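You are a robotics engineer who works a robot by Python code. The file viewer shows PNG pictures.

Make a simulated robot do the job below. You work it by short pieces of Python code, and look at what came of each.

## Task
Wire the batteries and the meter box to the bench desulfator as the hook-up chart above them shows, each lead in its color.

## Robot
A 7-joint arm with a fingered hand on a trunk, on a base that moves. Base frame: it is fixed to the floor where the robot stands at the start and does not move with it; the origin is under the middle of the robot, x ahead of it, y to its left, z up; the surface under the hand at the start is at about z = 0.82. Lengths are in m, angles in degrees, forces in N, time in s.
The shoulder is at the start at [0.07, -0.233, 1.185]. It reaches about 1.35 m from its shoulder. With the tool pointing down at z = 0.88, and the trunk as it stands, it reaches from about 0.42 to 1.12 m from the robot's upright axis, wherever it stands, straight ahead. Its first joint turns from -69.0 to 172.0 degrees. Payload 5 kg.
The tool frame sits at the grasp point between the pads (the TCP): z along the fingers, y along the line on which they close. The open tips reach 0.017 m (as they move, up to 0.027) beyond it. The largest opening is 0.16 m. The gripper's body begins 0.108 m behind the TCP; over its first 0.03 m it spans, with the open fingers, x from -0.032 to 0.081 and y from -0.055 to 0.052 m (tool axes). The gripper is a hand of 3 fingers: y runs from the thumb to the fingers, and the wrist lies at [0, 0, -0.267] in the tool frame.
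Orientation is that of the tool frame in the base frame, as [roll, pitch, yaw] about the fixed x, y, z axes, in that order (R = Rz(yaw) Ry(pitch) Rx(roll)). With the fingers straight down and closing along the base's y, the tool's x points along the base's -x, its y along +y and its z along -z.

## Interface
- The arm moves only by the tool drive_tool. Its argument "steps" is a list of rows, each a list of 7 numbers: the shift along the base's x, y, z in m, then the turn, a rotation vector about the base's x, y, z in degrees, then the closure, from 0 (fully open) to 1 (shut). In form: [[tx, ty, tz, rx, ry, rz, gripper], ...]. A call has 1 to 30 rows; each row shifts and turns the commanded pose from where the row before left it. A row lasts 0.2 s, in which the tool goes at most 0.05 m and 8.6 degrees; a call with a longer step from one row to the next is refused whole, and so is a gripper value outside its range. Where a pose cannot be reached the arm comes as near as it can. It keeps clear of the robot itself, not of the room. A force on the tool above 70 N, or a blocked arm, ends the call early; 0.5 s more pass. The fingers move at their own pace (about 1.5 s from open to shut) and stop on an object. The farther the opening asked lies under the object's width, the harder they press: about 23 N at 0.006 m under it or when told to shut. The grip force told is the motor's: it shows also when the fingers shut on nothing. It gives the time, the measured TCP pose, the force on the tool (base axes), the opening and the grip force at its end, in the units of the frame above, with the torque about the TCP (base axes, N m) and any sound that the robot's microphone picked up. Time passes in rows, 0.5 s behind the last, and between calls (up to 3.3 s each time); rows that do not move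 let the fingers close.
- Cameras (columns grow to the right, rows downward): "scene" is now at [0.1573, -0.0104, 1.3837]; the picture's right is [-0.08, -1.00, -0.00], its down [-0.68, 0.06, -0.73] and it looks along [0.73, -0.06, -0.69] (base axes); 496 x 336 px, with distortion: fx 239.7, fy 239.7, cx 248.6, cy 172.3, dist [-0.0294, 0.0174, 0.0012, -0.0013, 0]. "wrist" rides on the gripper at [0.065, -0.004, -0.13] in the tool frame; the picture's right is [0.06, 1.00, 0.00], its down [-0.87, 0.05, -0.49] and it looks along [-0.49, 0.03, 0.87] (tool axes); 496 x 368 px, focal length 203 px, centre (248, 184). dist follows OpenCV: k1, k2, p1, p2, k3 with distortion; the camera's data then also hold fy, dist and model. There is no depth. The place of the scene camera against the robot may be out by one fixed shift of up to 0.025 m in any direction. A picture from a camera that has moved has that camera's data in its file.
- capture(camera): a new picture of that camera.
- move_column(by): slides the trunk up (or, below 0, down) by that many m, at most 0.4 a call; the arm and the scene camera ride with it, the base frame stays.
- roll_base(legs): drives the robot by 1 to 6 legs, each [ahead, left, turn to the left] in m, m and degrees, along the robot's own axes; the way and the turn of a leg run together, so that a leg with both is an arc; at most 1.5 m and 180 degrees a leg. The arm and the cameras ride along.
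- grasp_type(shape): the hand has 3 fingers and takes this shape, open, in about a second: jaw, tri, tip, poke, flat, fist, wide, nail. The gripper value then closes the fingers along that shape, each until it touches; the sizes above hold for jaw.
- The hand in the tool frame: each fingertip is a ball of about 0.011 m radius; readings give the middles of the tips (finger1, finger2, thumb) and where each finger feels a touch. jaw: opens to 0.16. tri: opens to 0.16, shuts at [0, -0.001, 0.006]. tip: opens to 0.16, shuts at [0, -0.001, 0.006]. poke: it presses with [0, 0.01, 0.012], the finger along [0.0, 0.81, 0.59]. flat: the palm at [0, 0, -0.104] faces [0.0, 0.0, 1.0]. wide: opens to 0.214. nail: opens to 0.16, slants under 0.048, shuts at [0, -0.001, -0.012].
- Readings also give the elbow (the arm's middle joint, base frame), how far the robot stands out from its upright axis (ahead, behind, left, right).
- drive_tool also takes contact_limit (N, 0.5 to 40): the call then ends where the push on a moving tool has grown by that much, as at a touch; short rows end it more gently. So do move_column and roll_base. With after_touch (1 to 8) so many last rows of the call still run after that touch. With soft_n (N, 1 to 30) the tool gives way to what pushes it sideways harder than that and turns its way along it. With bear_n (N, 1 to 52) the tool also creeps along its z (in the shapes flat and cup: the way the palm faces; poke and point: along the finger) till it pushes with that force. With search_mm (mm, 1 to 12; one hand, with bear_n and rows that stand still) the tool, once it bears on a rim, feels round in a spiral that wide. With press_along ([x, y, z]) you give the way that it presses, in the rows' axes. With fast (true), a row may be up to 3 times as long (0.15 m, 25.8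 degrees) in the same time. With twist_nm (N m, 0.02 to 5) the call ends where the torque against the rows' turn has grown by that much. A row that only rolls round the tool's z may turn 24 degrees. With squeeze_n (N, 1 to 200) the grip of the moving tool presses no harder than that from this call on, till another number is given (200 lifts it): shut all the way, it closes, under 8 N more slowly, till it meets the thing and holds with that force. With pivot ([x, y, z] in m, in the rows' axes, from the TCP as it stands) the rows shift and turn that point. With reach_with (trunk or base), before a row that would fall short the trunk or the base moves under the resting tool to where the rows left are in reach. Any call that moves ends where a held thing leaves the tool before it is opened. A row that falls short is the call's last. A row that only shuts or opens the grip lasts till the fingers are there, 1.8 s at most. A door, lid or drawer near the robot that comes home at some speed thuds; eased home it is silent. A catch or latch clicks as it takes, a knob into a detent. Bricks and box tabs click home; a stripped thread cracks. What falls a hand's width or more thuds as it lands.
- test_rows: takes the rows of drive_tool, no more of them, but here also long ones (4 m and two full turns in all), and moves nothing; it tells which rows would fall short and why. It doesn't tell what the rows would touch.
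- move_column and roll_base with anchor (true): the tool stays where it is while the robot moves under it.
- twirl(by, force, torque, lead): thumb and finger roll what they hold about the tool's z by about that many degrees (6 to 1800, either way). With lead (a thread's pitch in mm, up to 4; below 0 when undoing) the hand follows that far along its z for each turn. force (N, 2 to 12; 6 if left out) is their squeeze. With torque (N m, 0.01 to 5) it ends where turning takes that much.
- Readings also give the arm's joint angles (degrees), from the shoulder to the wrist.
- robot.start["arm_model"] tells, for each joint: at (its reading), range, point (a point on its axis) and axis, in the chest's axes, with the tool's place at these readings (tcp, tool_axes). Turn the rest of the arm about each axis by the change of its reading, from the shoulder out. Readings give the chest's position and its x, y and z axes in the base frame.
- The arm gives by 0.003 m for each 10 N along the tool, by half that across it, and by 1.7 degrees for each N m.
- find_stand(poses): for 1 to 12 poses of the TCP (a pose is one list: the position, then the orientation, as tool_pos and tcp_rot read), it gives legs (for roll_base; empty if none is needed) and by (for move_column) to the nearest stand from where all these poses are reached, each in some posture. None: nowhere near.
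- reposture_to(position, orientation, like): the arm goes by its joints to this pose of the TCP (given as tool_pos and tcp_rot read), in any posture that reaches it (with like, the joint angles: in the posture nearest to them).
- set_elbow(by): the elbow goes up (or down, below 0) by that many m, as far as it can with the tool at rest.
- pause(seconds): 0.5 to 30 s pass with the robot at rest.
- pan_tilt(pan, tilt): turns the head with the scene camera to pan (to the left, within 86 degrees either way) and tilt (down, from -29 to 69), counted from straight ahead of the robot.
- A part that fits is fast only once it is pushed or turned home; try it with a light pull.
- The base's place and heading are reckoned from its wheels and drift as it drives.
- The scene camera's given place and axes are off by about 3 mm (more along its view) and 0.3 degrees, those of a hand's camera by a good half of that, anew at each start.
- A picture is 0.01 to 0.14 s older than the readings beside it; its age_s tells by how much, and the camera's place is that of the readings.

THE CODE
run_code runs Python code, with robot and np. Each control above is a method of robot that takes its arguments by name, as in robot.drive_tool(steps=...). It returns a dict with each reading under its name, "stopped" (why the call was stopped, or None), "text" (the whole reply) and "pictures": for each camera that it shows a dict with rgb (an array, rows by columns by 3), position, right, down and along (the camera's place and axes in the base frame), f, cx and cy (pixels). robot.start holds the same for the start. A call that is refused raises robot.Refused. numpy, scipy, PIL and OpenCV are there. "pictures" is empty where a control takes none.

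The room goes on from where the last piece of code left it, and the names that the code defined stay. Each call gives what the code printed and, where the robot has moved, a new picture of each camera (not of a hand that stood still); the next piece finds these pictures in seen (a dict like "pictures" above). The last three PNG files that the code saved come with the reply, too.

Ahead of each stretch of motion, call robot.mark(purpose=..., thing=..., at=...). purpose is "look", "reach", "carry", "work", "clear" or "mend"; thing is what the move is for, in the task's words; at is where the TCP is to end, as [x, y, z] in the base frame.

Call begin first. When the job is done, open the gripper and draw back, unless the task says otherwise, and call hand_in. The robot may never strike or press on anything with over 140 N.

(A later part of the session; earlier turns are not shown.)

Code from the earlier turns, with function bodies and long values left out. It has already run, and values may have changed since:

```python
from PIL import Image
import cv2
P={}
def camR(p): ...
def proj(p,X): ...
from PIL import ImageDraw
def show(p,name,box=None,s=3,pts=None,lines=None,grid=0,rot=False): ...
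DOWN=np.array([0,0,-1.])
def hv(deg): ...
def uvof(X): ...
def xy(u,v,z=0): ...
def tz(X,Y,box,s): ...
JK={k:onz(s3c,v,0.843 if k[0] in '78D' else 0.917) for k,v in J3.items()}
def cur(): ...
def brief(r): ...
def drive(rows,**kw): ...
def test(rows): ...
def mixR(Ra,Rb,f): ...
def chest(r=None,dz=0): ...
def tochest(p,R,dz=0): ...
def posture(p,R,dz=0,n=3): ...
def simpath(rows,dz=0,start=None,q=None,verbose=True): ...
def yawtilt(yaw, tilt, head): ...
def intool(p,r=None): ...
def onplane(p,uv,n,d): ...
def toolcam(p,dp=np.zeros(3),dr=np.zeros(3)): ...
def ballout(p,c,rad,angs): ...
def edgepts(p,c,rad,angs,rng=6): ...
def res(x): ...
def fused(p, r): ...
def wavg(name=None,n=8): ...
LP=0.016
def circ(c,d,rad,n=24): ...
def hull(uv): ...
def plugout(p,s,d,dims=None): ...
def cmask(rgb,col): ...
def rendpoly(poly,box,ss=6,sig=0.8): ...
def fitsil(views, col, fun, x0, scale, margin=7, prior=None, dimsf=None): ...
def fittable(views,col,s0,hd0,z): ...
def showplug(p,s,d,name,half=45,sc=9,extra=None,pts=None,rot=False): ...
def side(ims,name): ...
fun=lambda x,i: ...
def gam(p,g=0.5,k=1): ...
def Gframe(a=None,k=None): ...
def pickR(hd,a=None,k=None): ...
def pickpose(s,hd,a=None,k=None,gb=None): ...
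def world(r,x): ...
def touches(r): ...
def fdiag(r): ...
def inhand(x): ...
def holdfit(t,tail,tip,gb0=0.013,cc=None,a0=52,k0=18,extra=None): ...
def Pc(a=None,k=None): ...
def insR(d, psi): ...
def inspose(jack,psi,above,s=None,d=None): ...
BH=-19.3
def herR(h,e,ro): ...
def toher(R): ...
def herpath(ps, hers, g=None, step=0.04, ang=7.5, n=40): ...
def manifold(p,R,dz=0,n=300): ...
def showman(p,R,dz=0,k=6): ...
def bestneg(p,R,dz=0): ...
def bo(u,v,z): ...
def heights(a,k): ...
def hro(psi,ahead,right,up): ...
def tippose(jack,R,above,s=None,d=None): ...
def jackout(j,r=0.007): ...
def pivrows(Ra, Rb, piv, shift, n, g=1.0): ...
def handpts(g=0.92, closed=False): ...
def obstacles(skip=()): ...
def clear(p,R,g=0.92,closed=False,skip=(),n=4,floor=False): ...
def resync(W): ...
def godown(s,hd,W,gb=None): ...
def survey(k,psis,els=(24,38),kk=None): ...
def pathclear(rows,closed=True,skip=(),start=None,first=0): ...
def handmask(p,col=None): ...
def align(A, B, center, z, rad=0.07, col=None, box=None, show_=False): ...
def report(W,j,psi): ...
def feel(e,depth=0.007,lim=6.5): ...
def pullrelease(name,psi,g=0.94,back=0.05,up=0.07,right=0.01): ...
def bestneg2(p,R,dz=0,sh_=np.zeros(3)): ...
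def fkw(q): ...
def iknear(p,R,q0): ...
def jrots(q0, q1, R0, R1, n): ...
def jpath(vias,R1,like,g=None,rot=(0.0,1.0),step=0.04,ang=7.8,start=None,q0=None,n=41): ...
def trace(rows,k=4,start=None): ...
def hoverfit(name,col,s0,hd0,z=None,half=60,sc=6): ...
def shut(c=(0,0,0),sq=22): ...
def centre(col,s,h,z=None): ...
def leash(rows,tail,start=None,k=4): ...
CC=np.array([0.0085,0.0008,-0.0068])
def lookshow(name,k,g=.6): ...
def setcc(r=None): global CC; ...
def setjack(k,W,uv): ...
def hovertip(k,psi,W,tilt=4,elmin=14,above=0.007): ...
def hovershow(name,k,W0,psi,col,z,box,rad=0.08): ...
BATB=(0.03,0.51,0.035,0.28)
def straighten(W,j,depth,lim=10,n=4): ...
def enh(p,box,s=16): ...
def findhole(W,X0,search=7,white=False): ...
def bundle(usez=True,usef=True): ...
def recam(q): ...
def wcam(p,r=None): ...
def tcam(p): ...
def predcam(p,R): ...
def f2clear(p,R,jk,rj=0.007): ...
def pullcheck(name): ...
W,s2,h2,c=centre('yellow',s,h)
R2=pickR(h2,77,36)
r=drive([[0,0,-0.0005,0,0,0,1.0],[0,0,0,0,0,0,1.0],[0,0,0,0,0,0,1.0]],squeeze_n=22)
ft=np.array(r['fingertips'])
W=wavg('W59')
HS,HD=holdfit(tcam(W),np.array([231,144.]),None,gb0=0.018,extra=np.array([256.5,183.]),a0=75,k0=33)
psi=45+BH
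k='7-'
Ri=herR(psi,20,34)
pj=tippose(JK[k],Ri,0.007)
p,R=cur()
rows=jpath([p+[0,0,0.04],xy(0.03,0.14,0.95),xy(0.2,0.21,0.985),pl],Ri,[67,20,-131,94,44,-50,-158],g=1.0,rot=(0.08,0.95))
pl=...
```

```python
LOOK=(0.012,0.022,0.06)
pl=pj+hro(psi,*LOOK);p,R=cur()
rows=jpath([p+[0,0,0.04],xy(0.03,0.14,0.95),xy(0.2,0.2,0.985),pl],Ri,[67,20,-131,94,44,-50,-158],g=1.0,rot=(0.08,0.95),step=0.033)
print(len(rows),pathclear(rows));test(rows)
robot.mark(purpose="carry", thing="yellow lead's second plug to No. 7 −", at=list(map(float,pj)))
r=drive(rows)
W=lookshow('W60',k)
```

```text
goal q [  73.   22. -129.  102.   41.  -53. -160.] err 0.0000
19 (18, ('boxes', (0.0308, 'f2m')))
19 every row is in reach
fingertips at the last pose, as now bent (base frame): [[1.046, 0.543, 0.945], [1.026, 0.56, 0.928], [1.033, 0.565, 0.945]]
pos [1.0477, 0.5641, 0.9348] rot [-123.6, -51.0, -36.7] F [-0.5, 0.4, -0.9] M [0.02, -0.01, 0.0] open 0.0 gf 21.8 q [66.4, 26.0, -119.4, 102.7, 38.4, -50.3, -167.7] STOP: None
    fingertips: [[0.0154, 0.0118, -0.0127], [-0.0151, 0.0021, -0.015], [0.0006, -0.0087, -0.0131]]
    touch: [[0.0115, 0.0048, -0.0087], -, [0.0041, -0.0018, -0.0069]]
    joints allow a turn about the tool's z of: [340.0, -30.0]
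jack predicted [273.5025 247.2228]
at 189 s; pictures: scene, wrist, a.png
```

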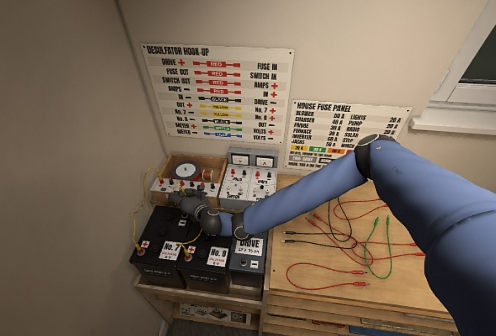

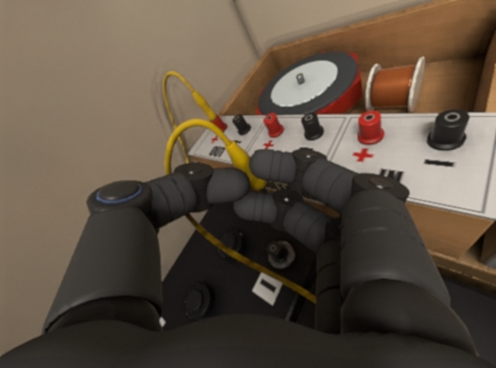

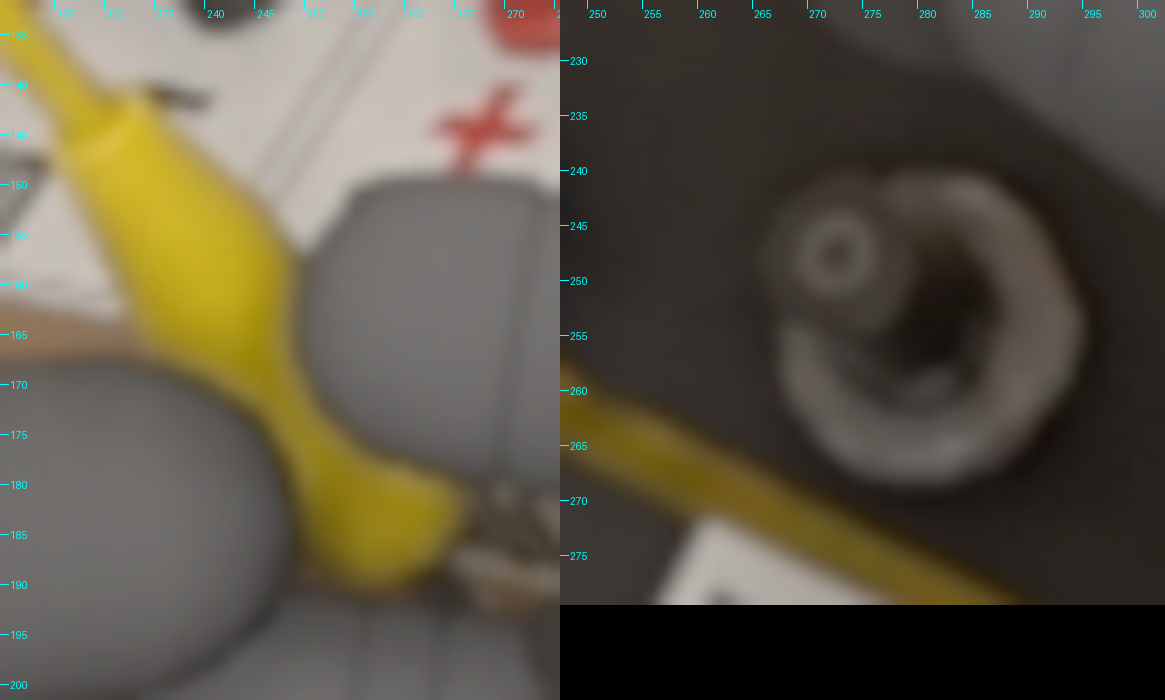

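```python
for kk_ in('7-','8-','D+','D-'):JK[kk_][2]=0.8467
setcc();HS,HD=holdfit(tcam(W),np.array([229.3,143.2]),None,gb0=0.017,extra=np.array([258.3,183.2]),a0=75,k0=33)
setjack(k,W,(272.7,247.7));W0=W
showplug(gam(tcam(W),.6),HS,HD,'a.png',38,10)
rows,ph,Ri=hovertip(k,psi,W,tilt=3,above=0.006)
print([f2clear(tippose(JK[k],Ri,-d),Ri,JK[k]) for d in(0,.003,.006,.010,.016)])
test(rows);print(simpath(rows,verbose=False))
```

```text
hold [ 0.0085  0.0018 -0.0069 75.0869 32.8568  0.0157] res [ 1.   1.   0.5 -0.7 -0.2  0.2 -0.4  0.4] tip [-0.0172  0.0184  0.0013]
7- moved mm [-0.7  0.5  0. ]
el 18 [('cap', (0.0246, 'f2p')), ('boxes', (0.0274, 'f1m')), ('8+plug', (0.0329, 'neck')), ('8+', (0.0544, 'neck'))]
[(np.float64(2.8), 'f2d'), (np.float64(0.7), 'f2d'), (np.float64(-1.1), 'f2d'), (np.float64(-2.5), 'f2d'), (np.float64(-2.9), 'f2d')]
5 every row is in reach
fingertips at the last pose, as now bent (base frame): [[1.023, 0.562, 0.886], [1.004, 0.579, 0.867], [1.01, 0.584, 0.885]]
(array([  68.7809,   17.0689, -134.2895,   95.8792,   51.4626,  -52.5094, -164.4864]), (np.float64(5.916138731445998e-16), np.float64(7.503222776214528)))
at 189 s; pictures: scene, wrist, a.png
```

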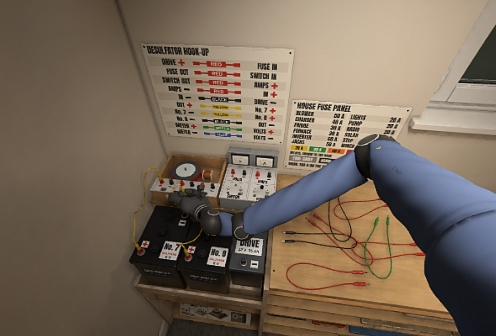

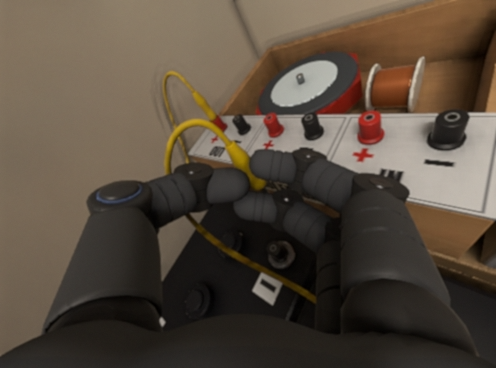

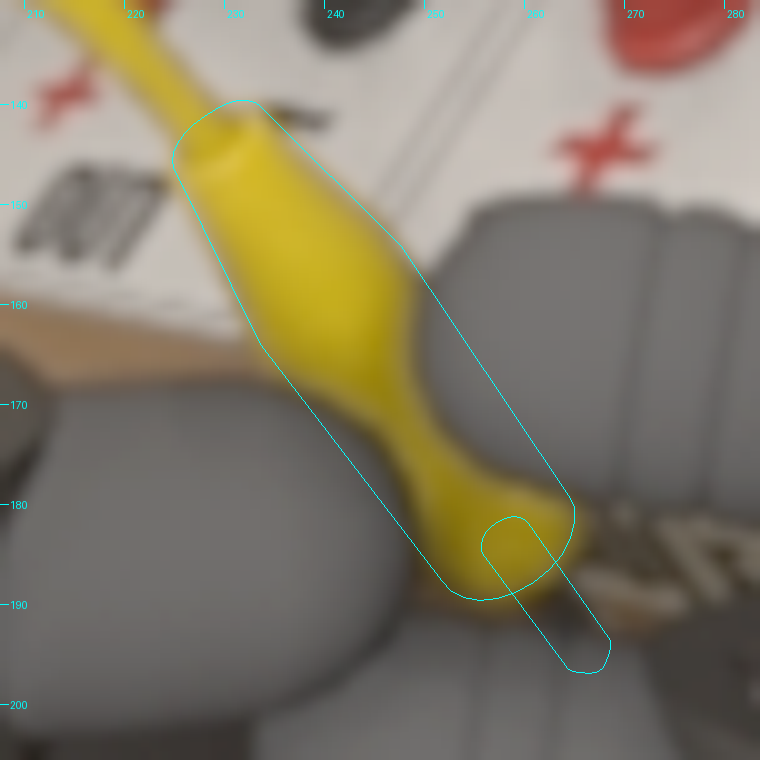

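```python
HS,HD=holdfit(tcam(W),np.array([229.3,143.2]),None,gb0=0.017,extra=np.array([259.3,184.0]),a0=75,k0=33)
rows,ph,Ri=hovertip(k,psi,W,tilt=3,above=0.006)
r=drive(rows)
W,j,e=hovershow('W61',k,W0,psi,'yellow',0.8205,BATB,0.14)
print(f2clear(W['tp'],W['tR'],j))
```

```text
hold [ 0.0086  0.0019 -0.0069 77.5336 33.8895  0.0161] res [ 1.1  1.2  0.5 -0.4 -0.2  0.2 -0.5  0.4] tip [-0.0175  0.0194  0.0001]
el 15 [('cap', (0.0206, 'palm')), ('boxes', (0.0275, 'f1m')), ('8+plug', (0.0298, 'neck')), ('8+', (0.0494, 'neck'))]
pos [1.0237, 0.5835, 0.8772] rot [-116.2, -52.9, -42.9] F [0.2, -0.1, 0.6] M [0.02, 0.04, 0.0] open 0.0 gf 22.1 q [62.8, 19.3, -127.7, 95.1, 55.4, -48.1, -173.0] STOP: None
    fingertips: [[0.0154, 0.0118, -0.0127], [-0.0151, 0.0021, -0.015], [0.0006, -0.0087, -0.0131]]
    touch: [[0.0106, 0.0047, -0.0088], -, [0.0046, -0.0024, -0.0068]]
    joints allow a turn about the tool's z of: [360.0, -10.0]
align mm [ 0.58 -2.25  2.49] ncc 0.88 n 9581
tip->jack ahead 0.6 right 3.9 down 3.5 mm pin lean ahead -2.9 right -0.2 deg
(np.float64(4.9), 'f2m')
at 191 s; pictures: scene, wrist, a.png
```

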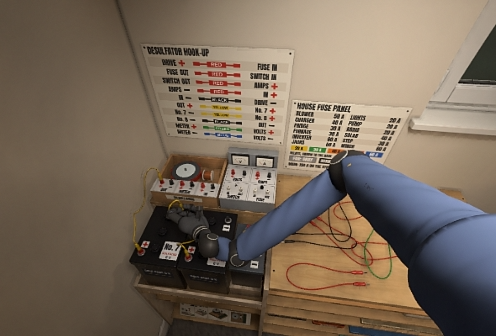

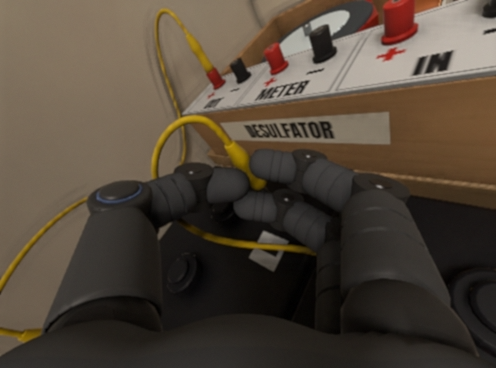

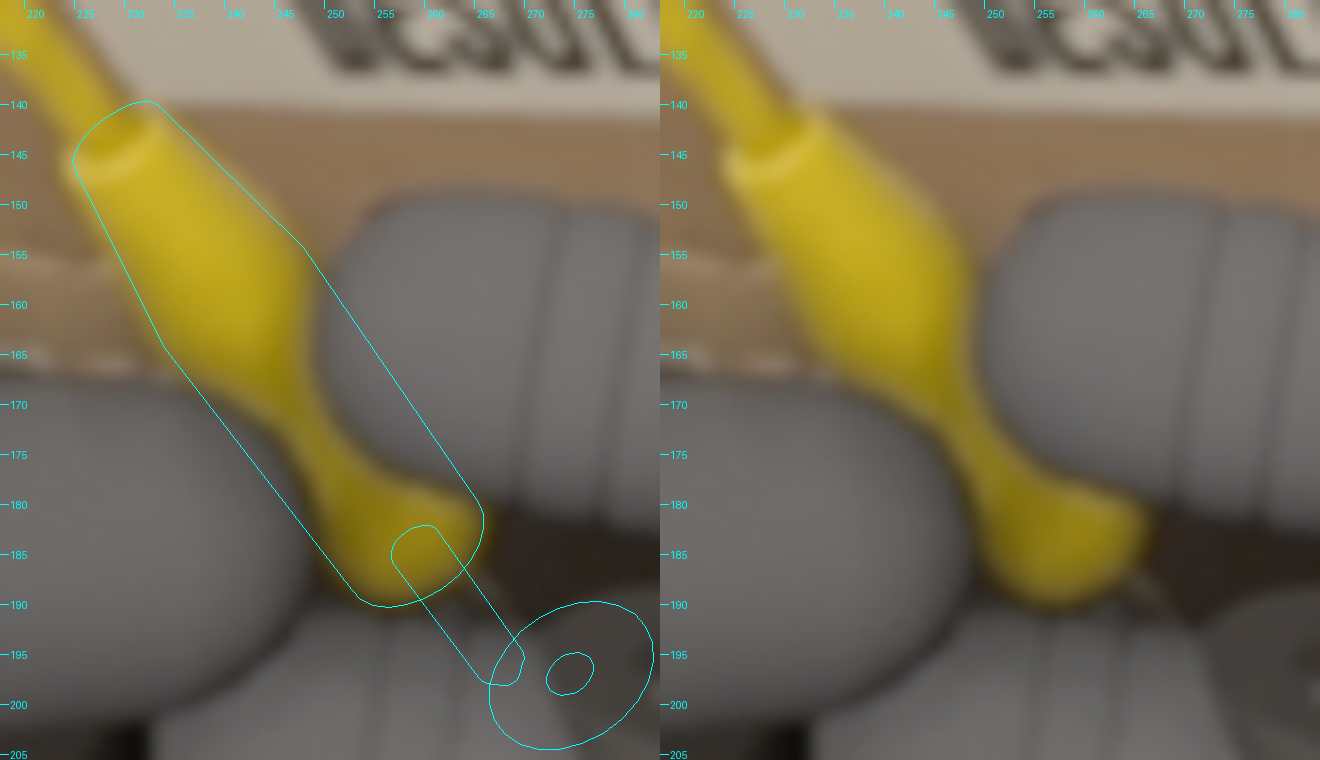

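```python
def orth(p,c,z,rad=0.06,res=0.0002):
    g=np.arange(-rad,rad,res);aa,rr=np.meshgrid(-g,g,indexing='ij');X=np.array([c[0],c[1],z])+aa[...,None]*hv(psi)+rr[...,None]*hv(psi-90)
    cc=(X-p['position'])@camR(p);u=cc[...,0]/cc[...,2]*p['f']+p['cx'];v=cc[...,1]/cc[...,2]*p['f']+p['cy']
    im=Image.fromarray(cv2.remap(gam(p,.5)['rgb'],u.astype('f4'),v.astype('f4'),cv2.INTER_CUBIC));d=ImageDraw.Draw(im);n=len(g)
    for i in range(0,n,int(round(.01/res))):
        for k_ in range(0,n,int(round(.01/res))):d.line([i-2,k_,i+2,k_],fill=(0,255,255));d.line([i,k_-2,i,k_+2],fill=(0,255,255))
    return im
c=JK[k]+hro(psi,-0.02,-0.025,0)
side([orth(W0,c,0.8205),orth(W,c,0.8205)],'a.png')
for n in('OUT-','MET+','MET-','IN+','IN-'):
    for w in(W0,W):
        uv,q=findhole(w,JK[n],5)
        if uv is not None:print(n,np.round(uv-proj(w,JK[n]),1),round(q,2),np.round(uv))
```

```text
OUT- [-0.8 -0.2] 0.5 [237. 118.]
OUT- [2.5 4.2] 0.42 [237.  67.]
MET+ [-1.8 -0.2] 0.56 [269. 117.]
MET+ [-2. -2.] 0.88 [270.  47.]
MET- [-2. -3.] 0.82 [308. 117.]
MET- [-0.8 -2.8] 0.21 [319.  30.]
IN+ [-0.8 -0.8] 0.97 [369. 117.]
IN- [ 1.2 -3.5] 0.96 [452. 117.]
at 191 s; pictures: a.png
```

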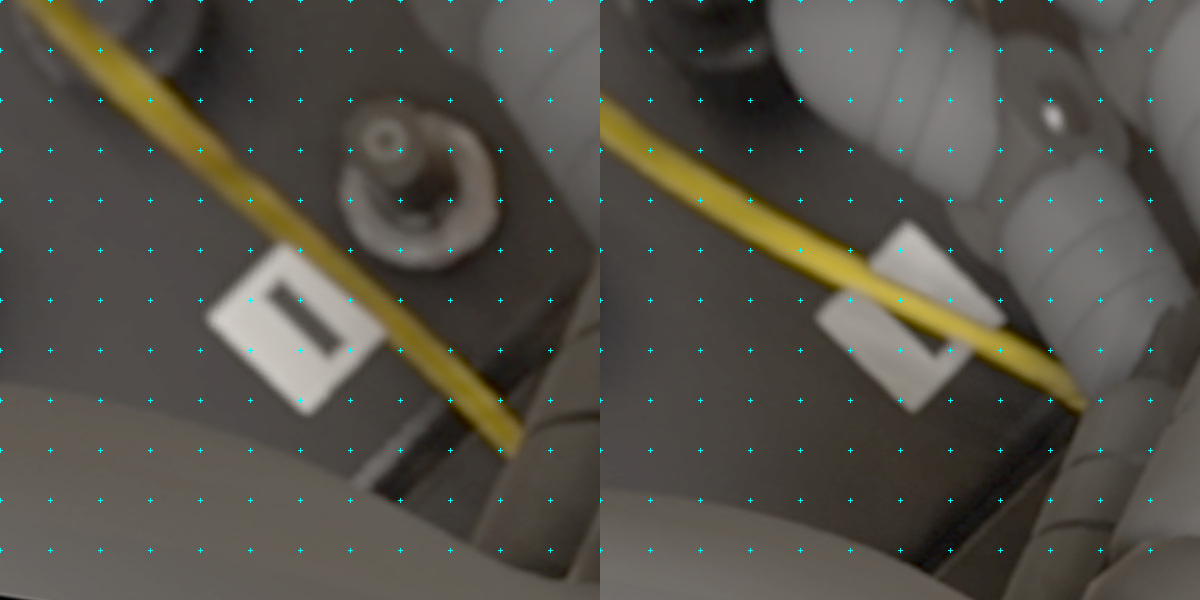

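```python
tipw=W['tp']+W['tR']@(HS+LP*HD)
e=hro(psi,0.001,0.0028,-0.005);j=tipw+e
robot.mark(purpose="carry", thing="yellow lead's second plug into No. 7 −", at=list(map(float,cur()[0]+e+[0,0,-0.005])))
def feel2(e,depth=0.005,lim=5.5):
    n=int(np.ceil((-e[2]+depth)/0.002));dz=(-e[2]+depth)/n
    rows=[[float(e[0]),float(e[1]),0,0,0,0,1.0],[0,0,0,0,0,0,1.0]]+[[0,0,-dz,0,0,0,1.0]]*n
    return drive(rows,contact_limit=lim)
def inshow(name,j):
    W=wavg(name,12);report(W,j,psi);print(f2clear(W['tp'],W['tR'],j))
    side([show(gam(W,.5),None,(218,130,284,206),10,grid=5,lines=jackout(j)[:2]+list(plugout(tcam(W),HS,HD))),show(gam(W,.5),None,(218,130,284,206),10,grid=5)],'a.png');return W
r=feel2(e)
W=inshow('W62',j)
```

```text
pos [1.0259, 0.5807, 0.869] rot [-116.3, -52.9, -42.9] F [-0.2, 0.0, 2.4] M [-0.03, 0.04, -0.02] open 0.0 gf 22.2 q [62.4, 19.4, -127.6, 94.1, 54.8, -47.5, -172.3] STOP: stopped in row 7: the force on the tool changed by as much as was asked; the commanded pose now lies on the row's line, as far along as the tool got
    fingertips: [[0.0154, 0.0118, -0.0127], [-0.0151, 0.0021, -0.015], [0.0006, -0.0087, -0.0131]]
    touch: [[0.0111, 0.0045, -0.0075], -, [0.0038, -0.002, -0.0068]]
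    joints allow a turn about the tool's z of: [360.0, -10.0]
    stopped in row 7: the force on the tool changed by as much as was asked; the commanded pose now lies on the row's line, as far along as the tool got
tip->jack ahead 0.0 right -1.3 down -2.7 mm pin lean ahead -3.0 right -0.2 deg
(np.float64(0.0), 'f2d')
at 193 s; pictures: scene, wrist, a.png
```

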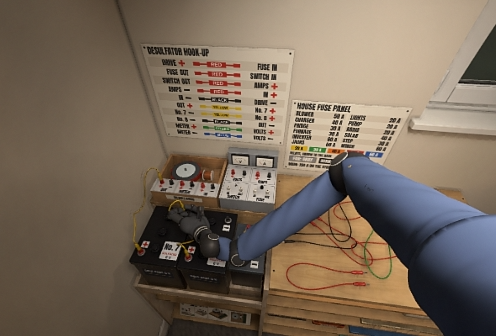

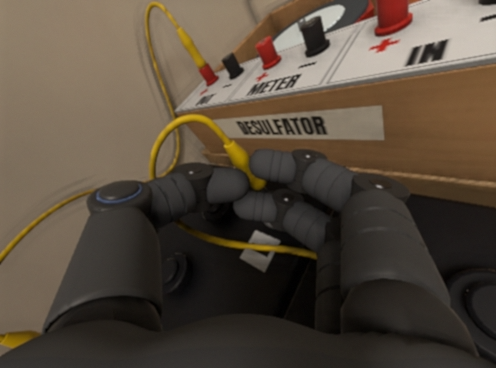

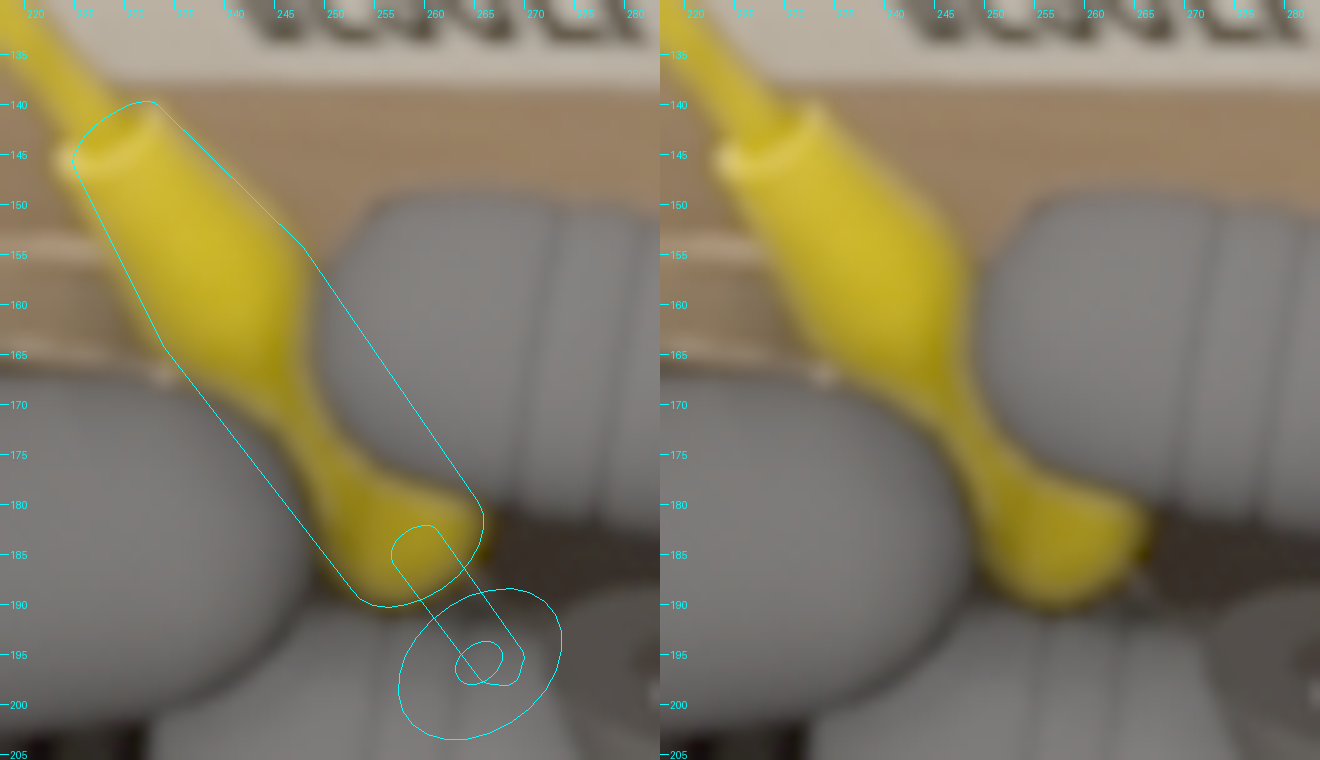

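```python
W=wavg('W62',30)
def boost(p,box,lo,hi,s=20,lines=None):
    q=dict(p);q['rgb']=np.clip((p['rgb'].astype(float)-lo)/(hi-lo)*255,0,255).astype('u1');return show(q,None,box,s,grid=5,lines=lines)
print(W['rgb'][184:192,268].tolist())
side([boost(P['W61'],(250,175,285,200),5,45),boost(W,(250,175,285,200),5,45,lines=jackout(j)[:1])],'a.png')
side([orth(W0,c,0.8205),orth(W,c,0.8205)],'b.png')
dx=align(W0,W,JK[k],0.8205,0.14,'yellow',BATB);report(W,JK[k]+dx,psi);report(W,JK[k],psi)
```

```text
[[13, 9, 5], [12, 9, 6], [12, 9, 6], [12, 9, 6], [12, 9, 6], [13, 10, 7], [16, 13, 10], [19, 16, 13]]
align mm [-0.13 -3.12  4.31] ncc 0.85 n 9141
tip->jack ahead -1.5 right 0.2 down -6.0 mm pin lean ahead -3.0 right -0.2 deg
tip->jack ahead 0.0 right -2.5 down -1.7 mm pin lean ahead -3.0 right -0.2 deg
at 193 s; pictures: a.png, b.png
```

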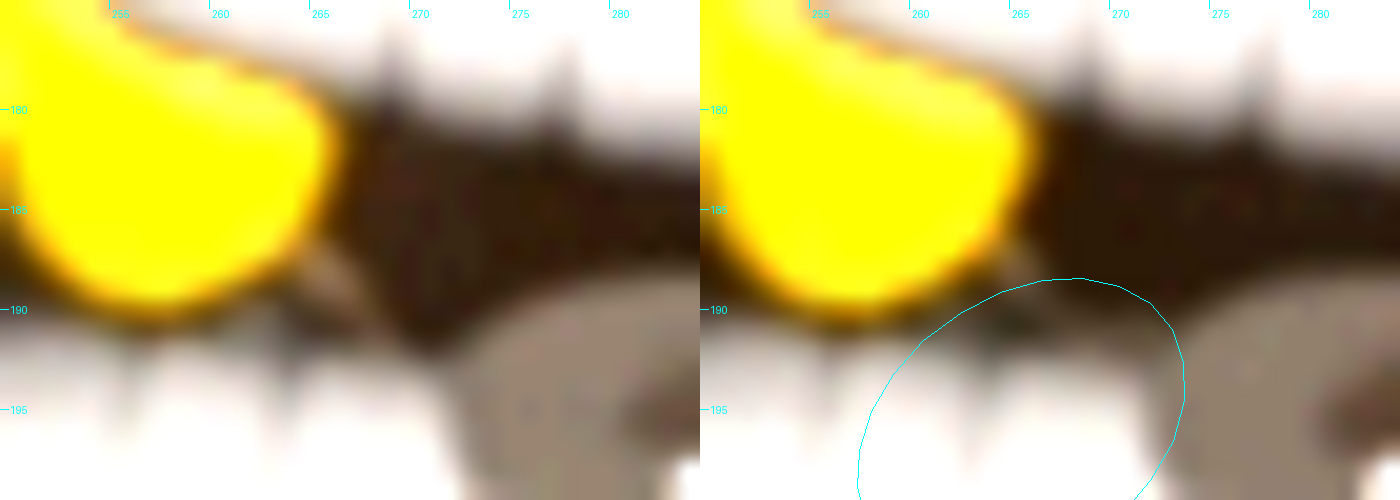

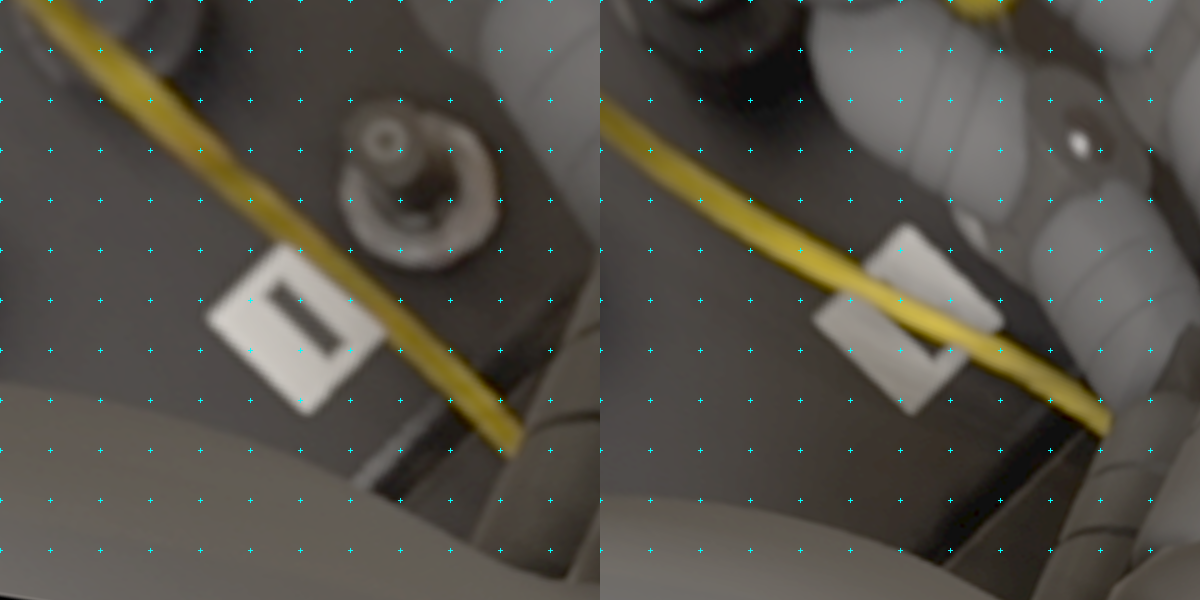

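```python
b=hro(psi,-0.0005,-0.0016,0)
rows=[[0,0,0.0015,0,0,0,1.0],[float(b[0]),float(b[1]),0,0,0,0,1.0],[0,0,0,0,0,0,1.0]]+[[0,0,-0.0015,0,0,0,1.0]]*5
r=drive(rows,contact_limit=6)
j=JK[k]+hro(psi,-0.0002,0.0011,-0.0012)
W=inshow('W63',j)
```

```text
pos [1.0246, 0.5826, 0.8675] rot [-116.3, -52.9, -42.9] F [0.2, 0.1, 0.8] M [0.02, 0.0, -0.03] open 0.0 gf 22.1 q [62.2, 19.3, -127.5, 94.0, 54.9, -47.4, -172.5] STOP: stopped in row 8: the force on the tool changed by as much as was asked; the commanded pose now lies on the row's line, as far along as the tool got
    fingertips: [[0.0154, 0.0108, -0.0113], [-0.0151, 0.0021, -0.015], [0.0006, -0.0087, -0.0131]]
    touch: [[0.0108, 0.0047, -0.0079], -, [0.0023, -0.0023, -0.0076]]
    joints allow a turn about the tool's z of: [360.0, -10.0]
    stopped in row 8: the force on the tool changed by as much as was asked; the commanded pose now lies on the row's line, as far along as the tool got
tip->jack ahead 1.3 right 0.4 down -2.2 mm pin lean ahead -3.0 right -0.2 deg
(np.float64(1.7), 'f2d')
at 195 s; pictures: scene, wrist, a.png
```

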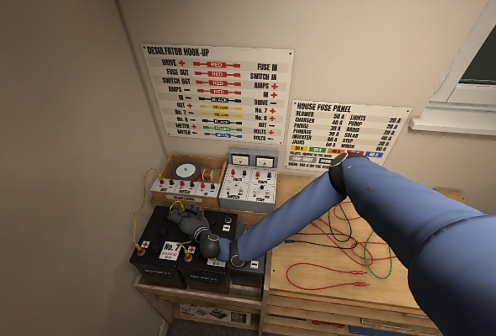

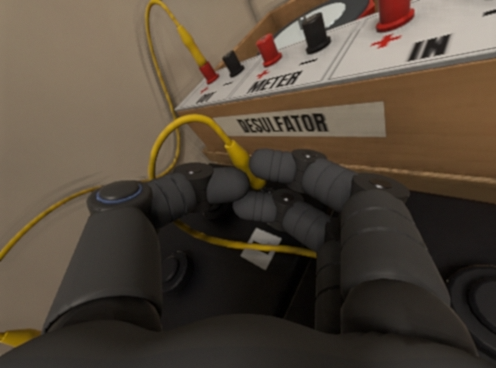

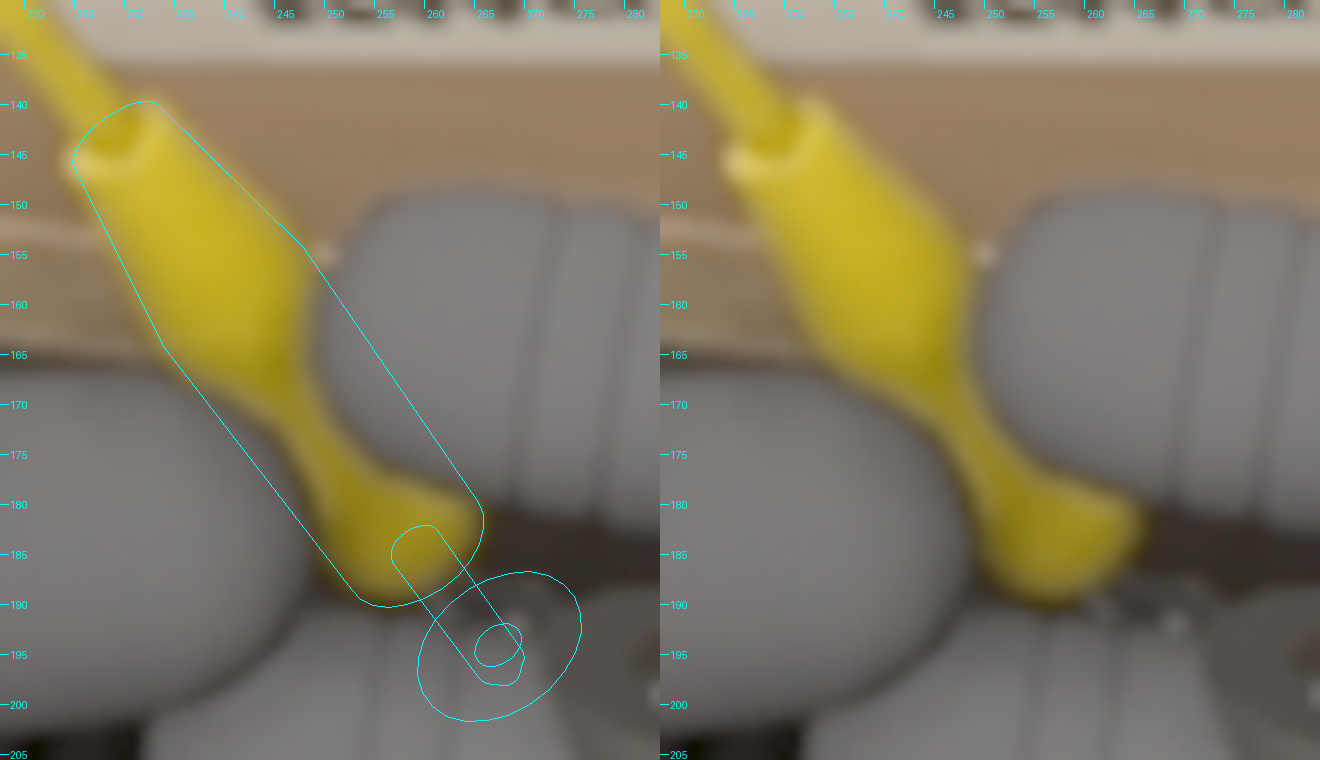

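```python
b=hro(psi,0.0005,0,0)
rows=[[float(b[0]),float(b[1]),0,0,0,0,1.0]]*4+[[0,0,0,0,0,0,1.0]]*3
r=drive(rows,bear_n=3.5,press_along=[0,0,-1])
W=inshow('W64',j)
```

```text
pos [1.0262, 0.5824, 0.8675] rot [-116.7, -52.8, -42.7] F [-3.6, -1.3, 2.9] M [-0.04, 0.12, 0.0] open 0.0 gf 22.3 q [62.2, 19.3, -127.4, 93.9, 54.4, -47.5, -172.2] STOP: None
    mean force: [-3.26, -0.64, 3.99]
    fingertips: [[0.0154, 0.0108, -0.0113], [-0.0151, 0.0018, -0.0139], [0.0006, -0.0087, -0.0131]]
    touch: [[0.0106, 0.0056, -0.0075], [-0.0134, 0.0055, -0.0102], [0.0029, -0.0021, -0.0069]]
    joints allow a turn about the tool's z of: [360.0, -10.0]
tip->jack ahead -1.0 right -0.0 down -2.4 mm pin lean ahead -3.3 right -0.2 deg
(np.float64(-0.3), 'f2d')
at 197 s; pictures: scene, wrist, a.png
```

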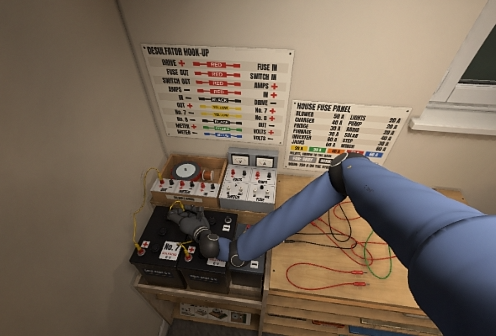

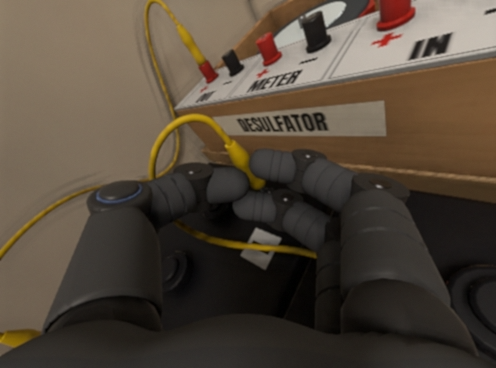

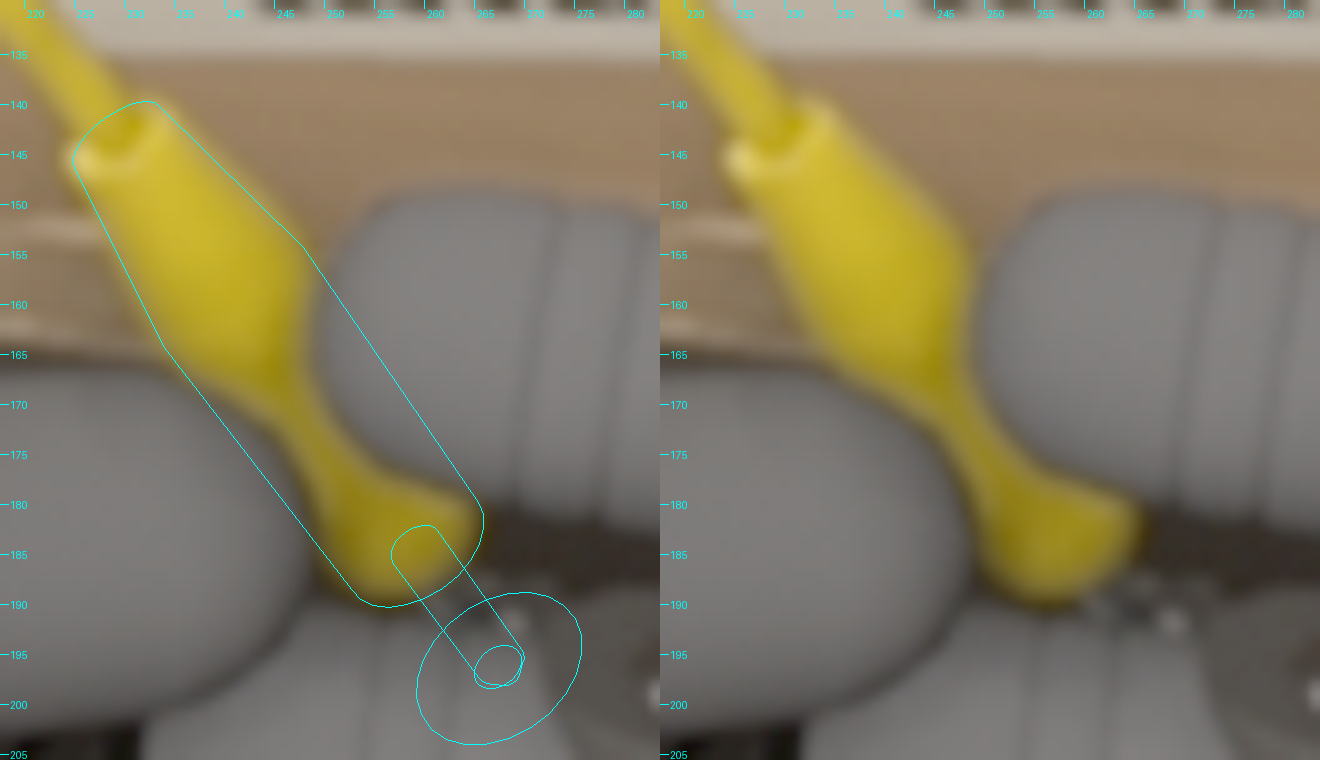

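```python
cp=HS-(HS-CC)@HD*HD
p,R=resync(W);R2=herR(psi,32,34)
robot.mark(purpose="work", thing="press the yellow plug home in No. 7 −", at=list(map(float,p+[0,0,-0.013])))
b=hro(psi,-0.001,0,0)
rows=[[float(b[0]),float(b[1]),-0.001,0,0,0,1.0]]*2+pivrows(R,R2,cp,hro(psi,-0.001,0,-0.003),5)
r=drive(rows,contact_limit=10)
def pinshow(name,j,gb=0.015):
    W=wavg(name,12);pw=W['tp']+W['tR']@cp;print('pinch rel jack mm: ahead %.1f right %.1f up %.1f'%((pw-j)@hv(psi)*1e3,(pw-j)@hv(psi-90)*1e3,(pw[2]-j[2])*1e3),f2clear(W['tp'],W['tR'],j))
    vs=np.array([j[0],j[1],max(pw[2]-gb,j[2])])
    side([show(gam(W,.5),None,(218,130,284,206),10,grid=5,lines=jackout(j)[:2]+list(plugout(W,vs,DOWN))),show(gam(W,.5),None,(218,130,284,206),10,grid=5)],'a.png');return W
W=pinshow('W65',j)
```

```text
pos [1.0232, 0.5813, 0.8611] rot [-137.8, -45.2, -26.3] F [5.1, 3.5, 1.3] M [0.06, -0.11, 0.05] open 0.0 gf 22.0 q [64.7, 23.9, -116.5, 100.1, 18.7, -53.5, -154.0] STOP: None
    fingertips: [[0.0154, 0.0108, -0.0113], [-0.0151, 0.0018, -0.0139], [0.0001, -0.0086, -0.0133]]
    touch: [[0.0109, 0.0049, -0.0062], -, [0.0038, -0.0031, -0.0057]]
    joints allow a turn about the tool's z of: [270.0, -50.0]
pinch rel jack mm: ahead 2.0 right -0.8 up 24.4 (np.float64(4.0), 'f2d')
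at 199 s; pictures: scene, wrist, a.png
```

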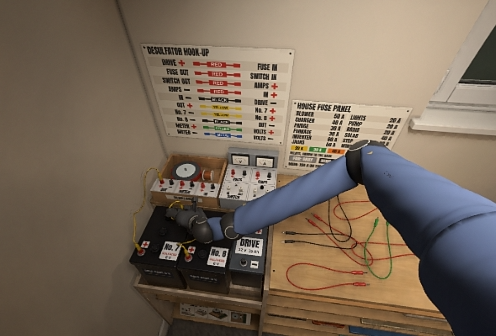

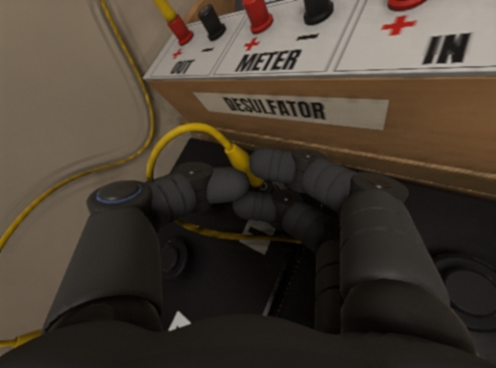

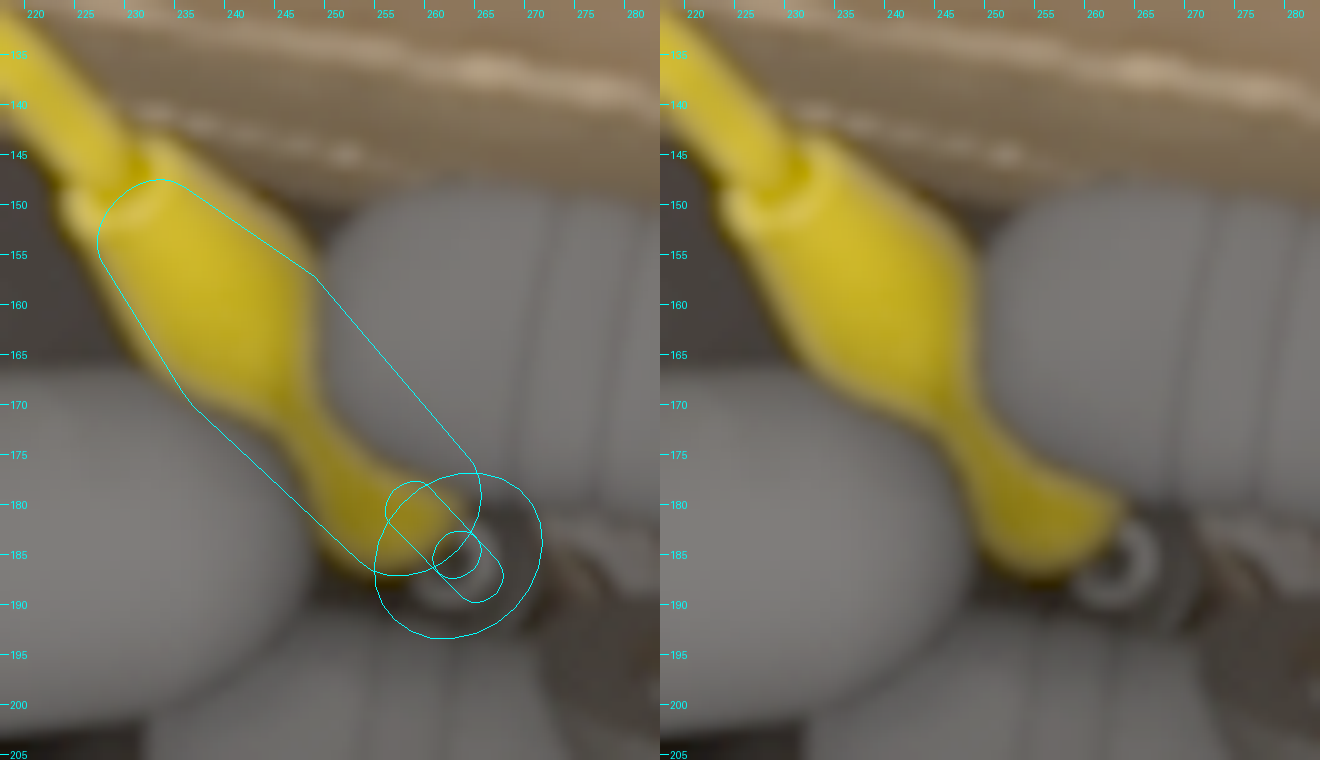

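```python
def home(back=0.0015,right=0.0,n=8,lim=12):
    b=hro(psi,-back/3,right/3,0)
    rows=[[float(b[0]),float(b[1]),-0.001,0,0,0,1.0]]*3+[[0,0,-0.0015,0,0,0,1.0]]*n
    r=drive(rows,contact_limit=lim);return 'snap' in r['text']
ok=home(0.001,0.0005,7)
if ok: r=pullcheck('No. 7 −')
W=pinshow('W66',j)
```

```text
pos [1.0239, 0.5804, 0.8562] rot [-137.8, -45.2, -26.2] F [-0.3, 2.2, -1.8] M [0.03, -0.07, 0.01] open 0.0 gf 21.9 q [64.5, 23.9, -116.8, 99.8, 19.1, -53.1, -154.1] STOP: stopped in row 9: the force on the tool changed by as much as was asked; the commanded pose now lies on the row's line, as far along as the tool got
    fingertips: [[0.0154, 0.0108, -0.0113], [-0.0151, 0.0018, -0.0139], [0.0004, -0.0109, -0.013]]
    touch: [[0.0124, 0.0038, -0.006], -, [0.004, -0.0027, -0.0073]]
    joints allow a turn about the tool's z of: [270.0, -50.0]
    stopped in row 9: the force on the tool changed by as much as was asked; the commanded pose now lies on the row's line, as far along as the tool got
pinch rel jack mm: ahead 1.3 right 1.1 up 19.0 (np.float64(1.1), 'f2d')
at 201 s; pictures: scene, wrist, a.png
```

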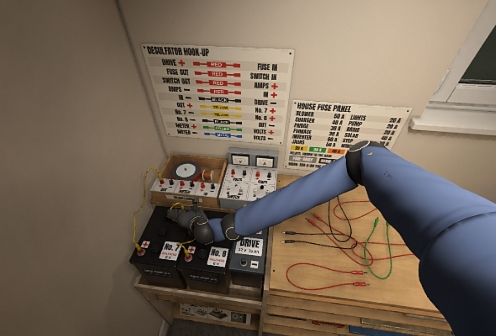

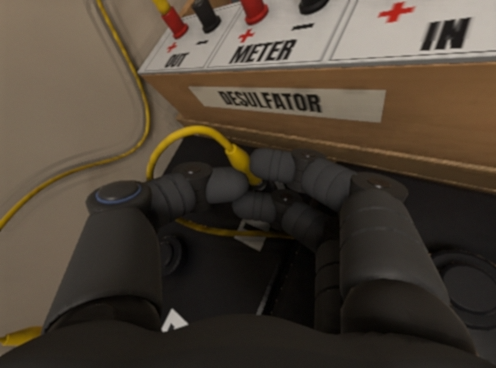

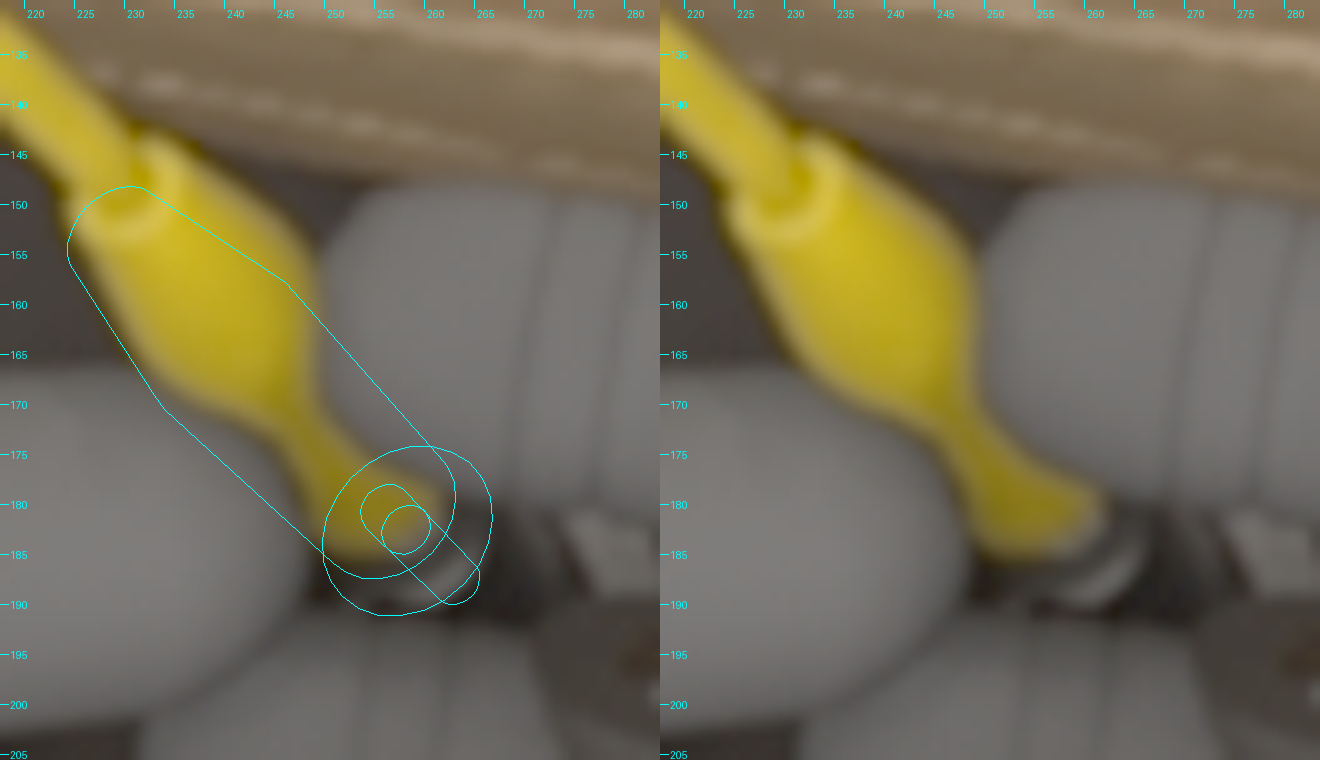

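```python
ok=home(0.001,0.0,5,17)
if ok: r=pullcheck('No. 7 −')
W=pinshow('W67',j,0.013)
```

```text
pos [1.0226, 0.5807, 0.8511] rot [-137.5, -45.2, -26.5] F [1.9, 4.1, 12.9] M [-0.02, -0.06, 0.03] open 0.0 gf 22.2 q [64.2, 23.6, -117.2, 99.1, 20.1, -52.7, -154.4] STOP: None
    fingertips: [[0.0154, 0.0108, -0.0113], [-0.0151, 0.0018, -0.0139], [0.0004, -0.0109, -0.013]]
    touch: [[0.0111, 0.0039, -0.0056], -, [0.0039, -0.0048, -0.0081]]
    joints allow a turn about the tool's z of: [270.0, -50.0]
    heard: snap
pull: F0 12.9 rose -0.7 mm F [4.2, 3.0, -3.0] ['mean force: [3.43, 3.11, -2.22]'] NOT STOPPED
pinch rel jack mm: ahead -0.5 right 0.8 up 14.6 (np.float64(1.8), 'f2d')
at 205 s; pictures: scene, wrist, a.png
```

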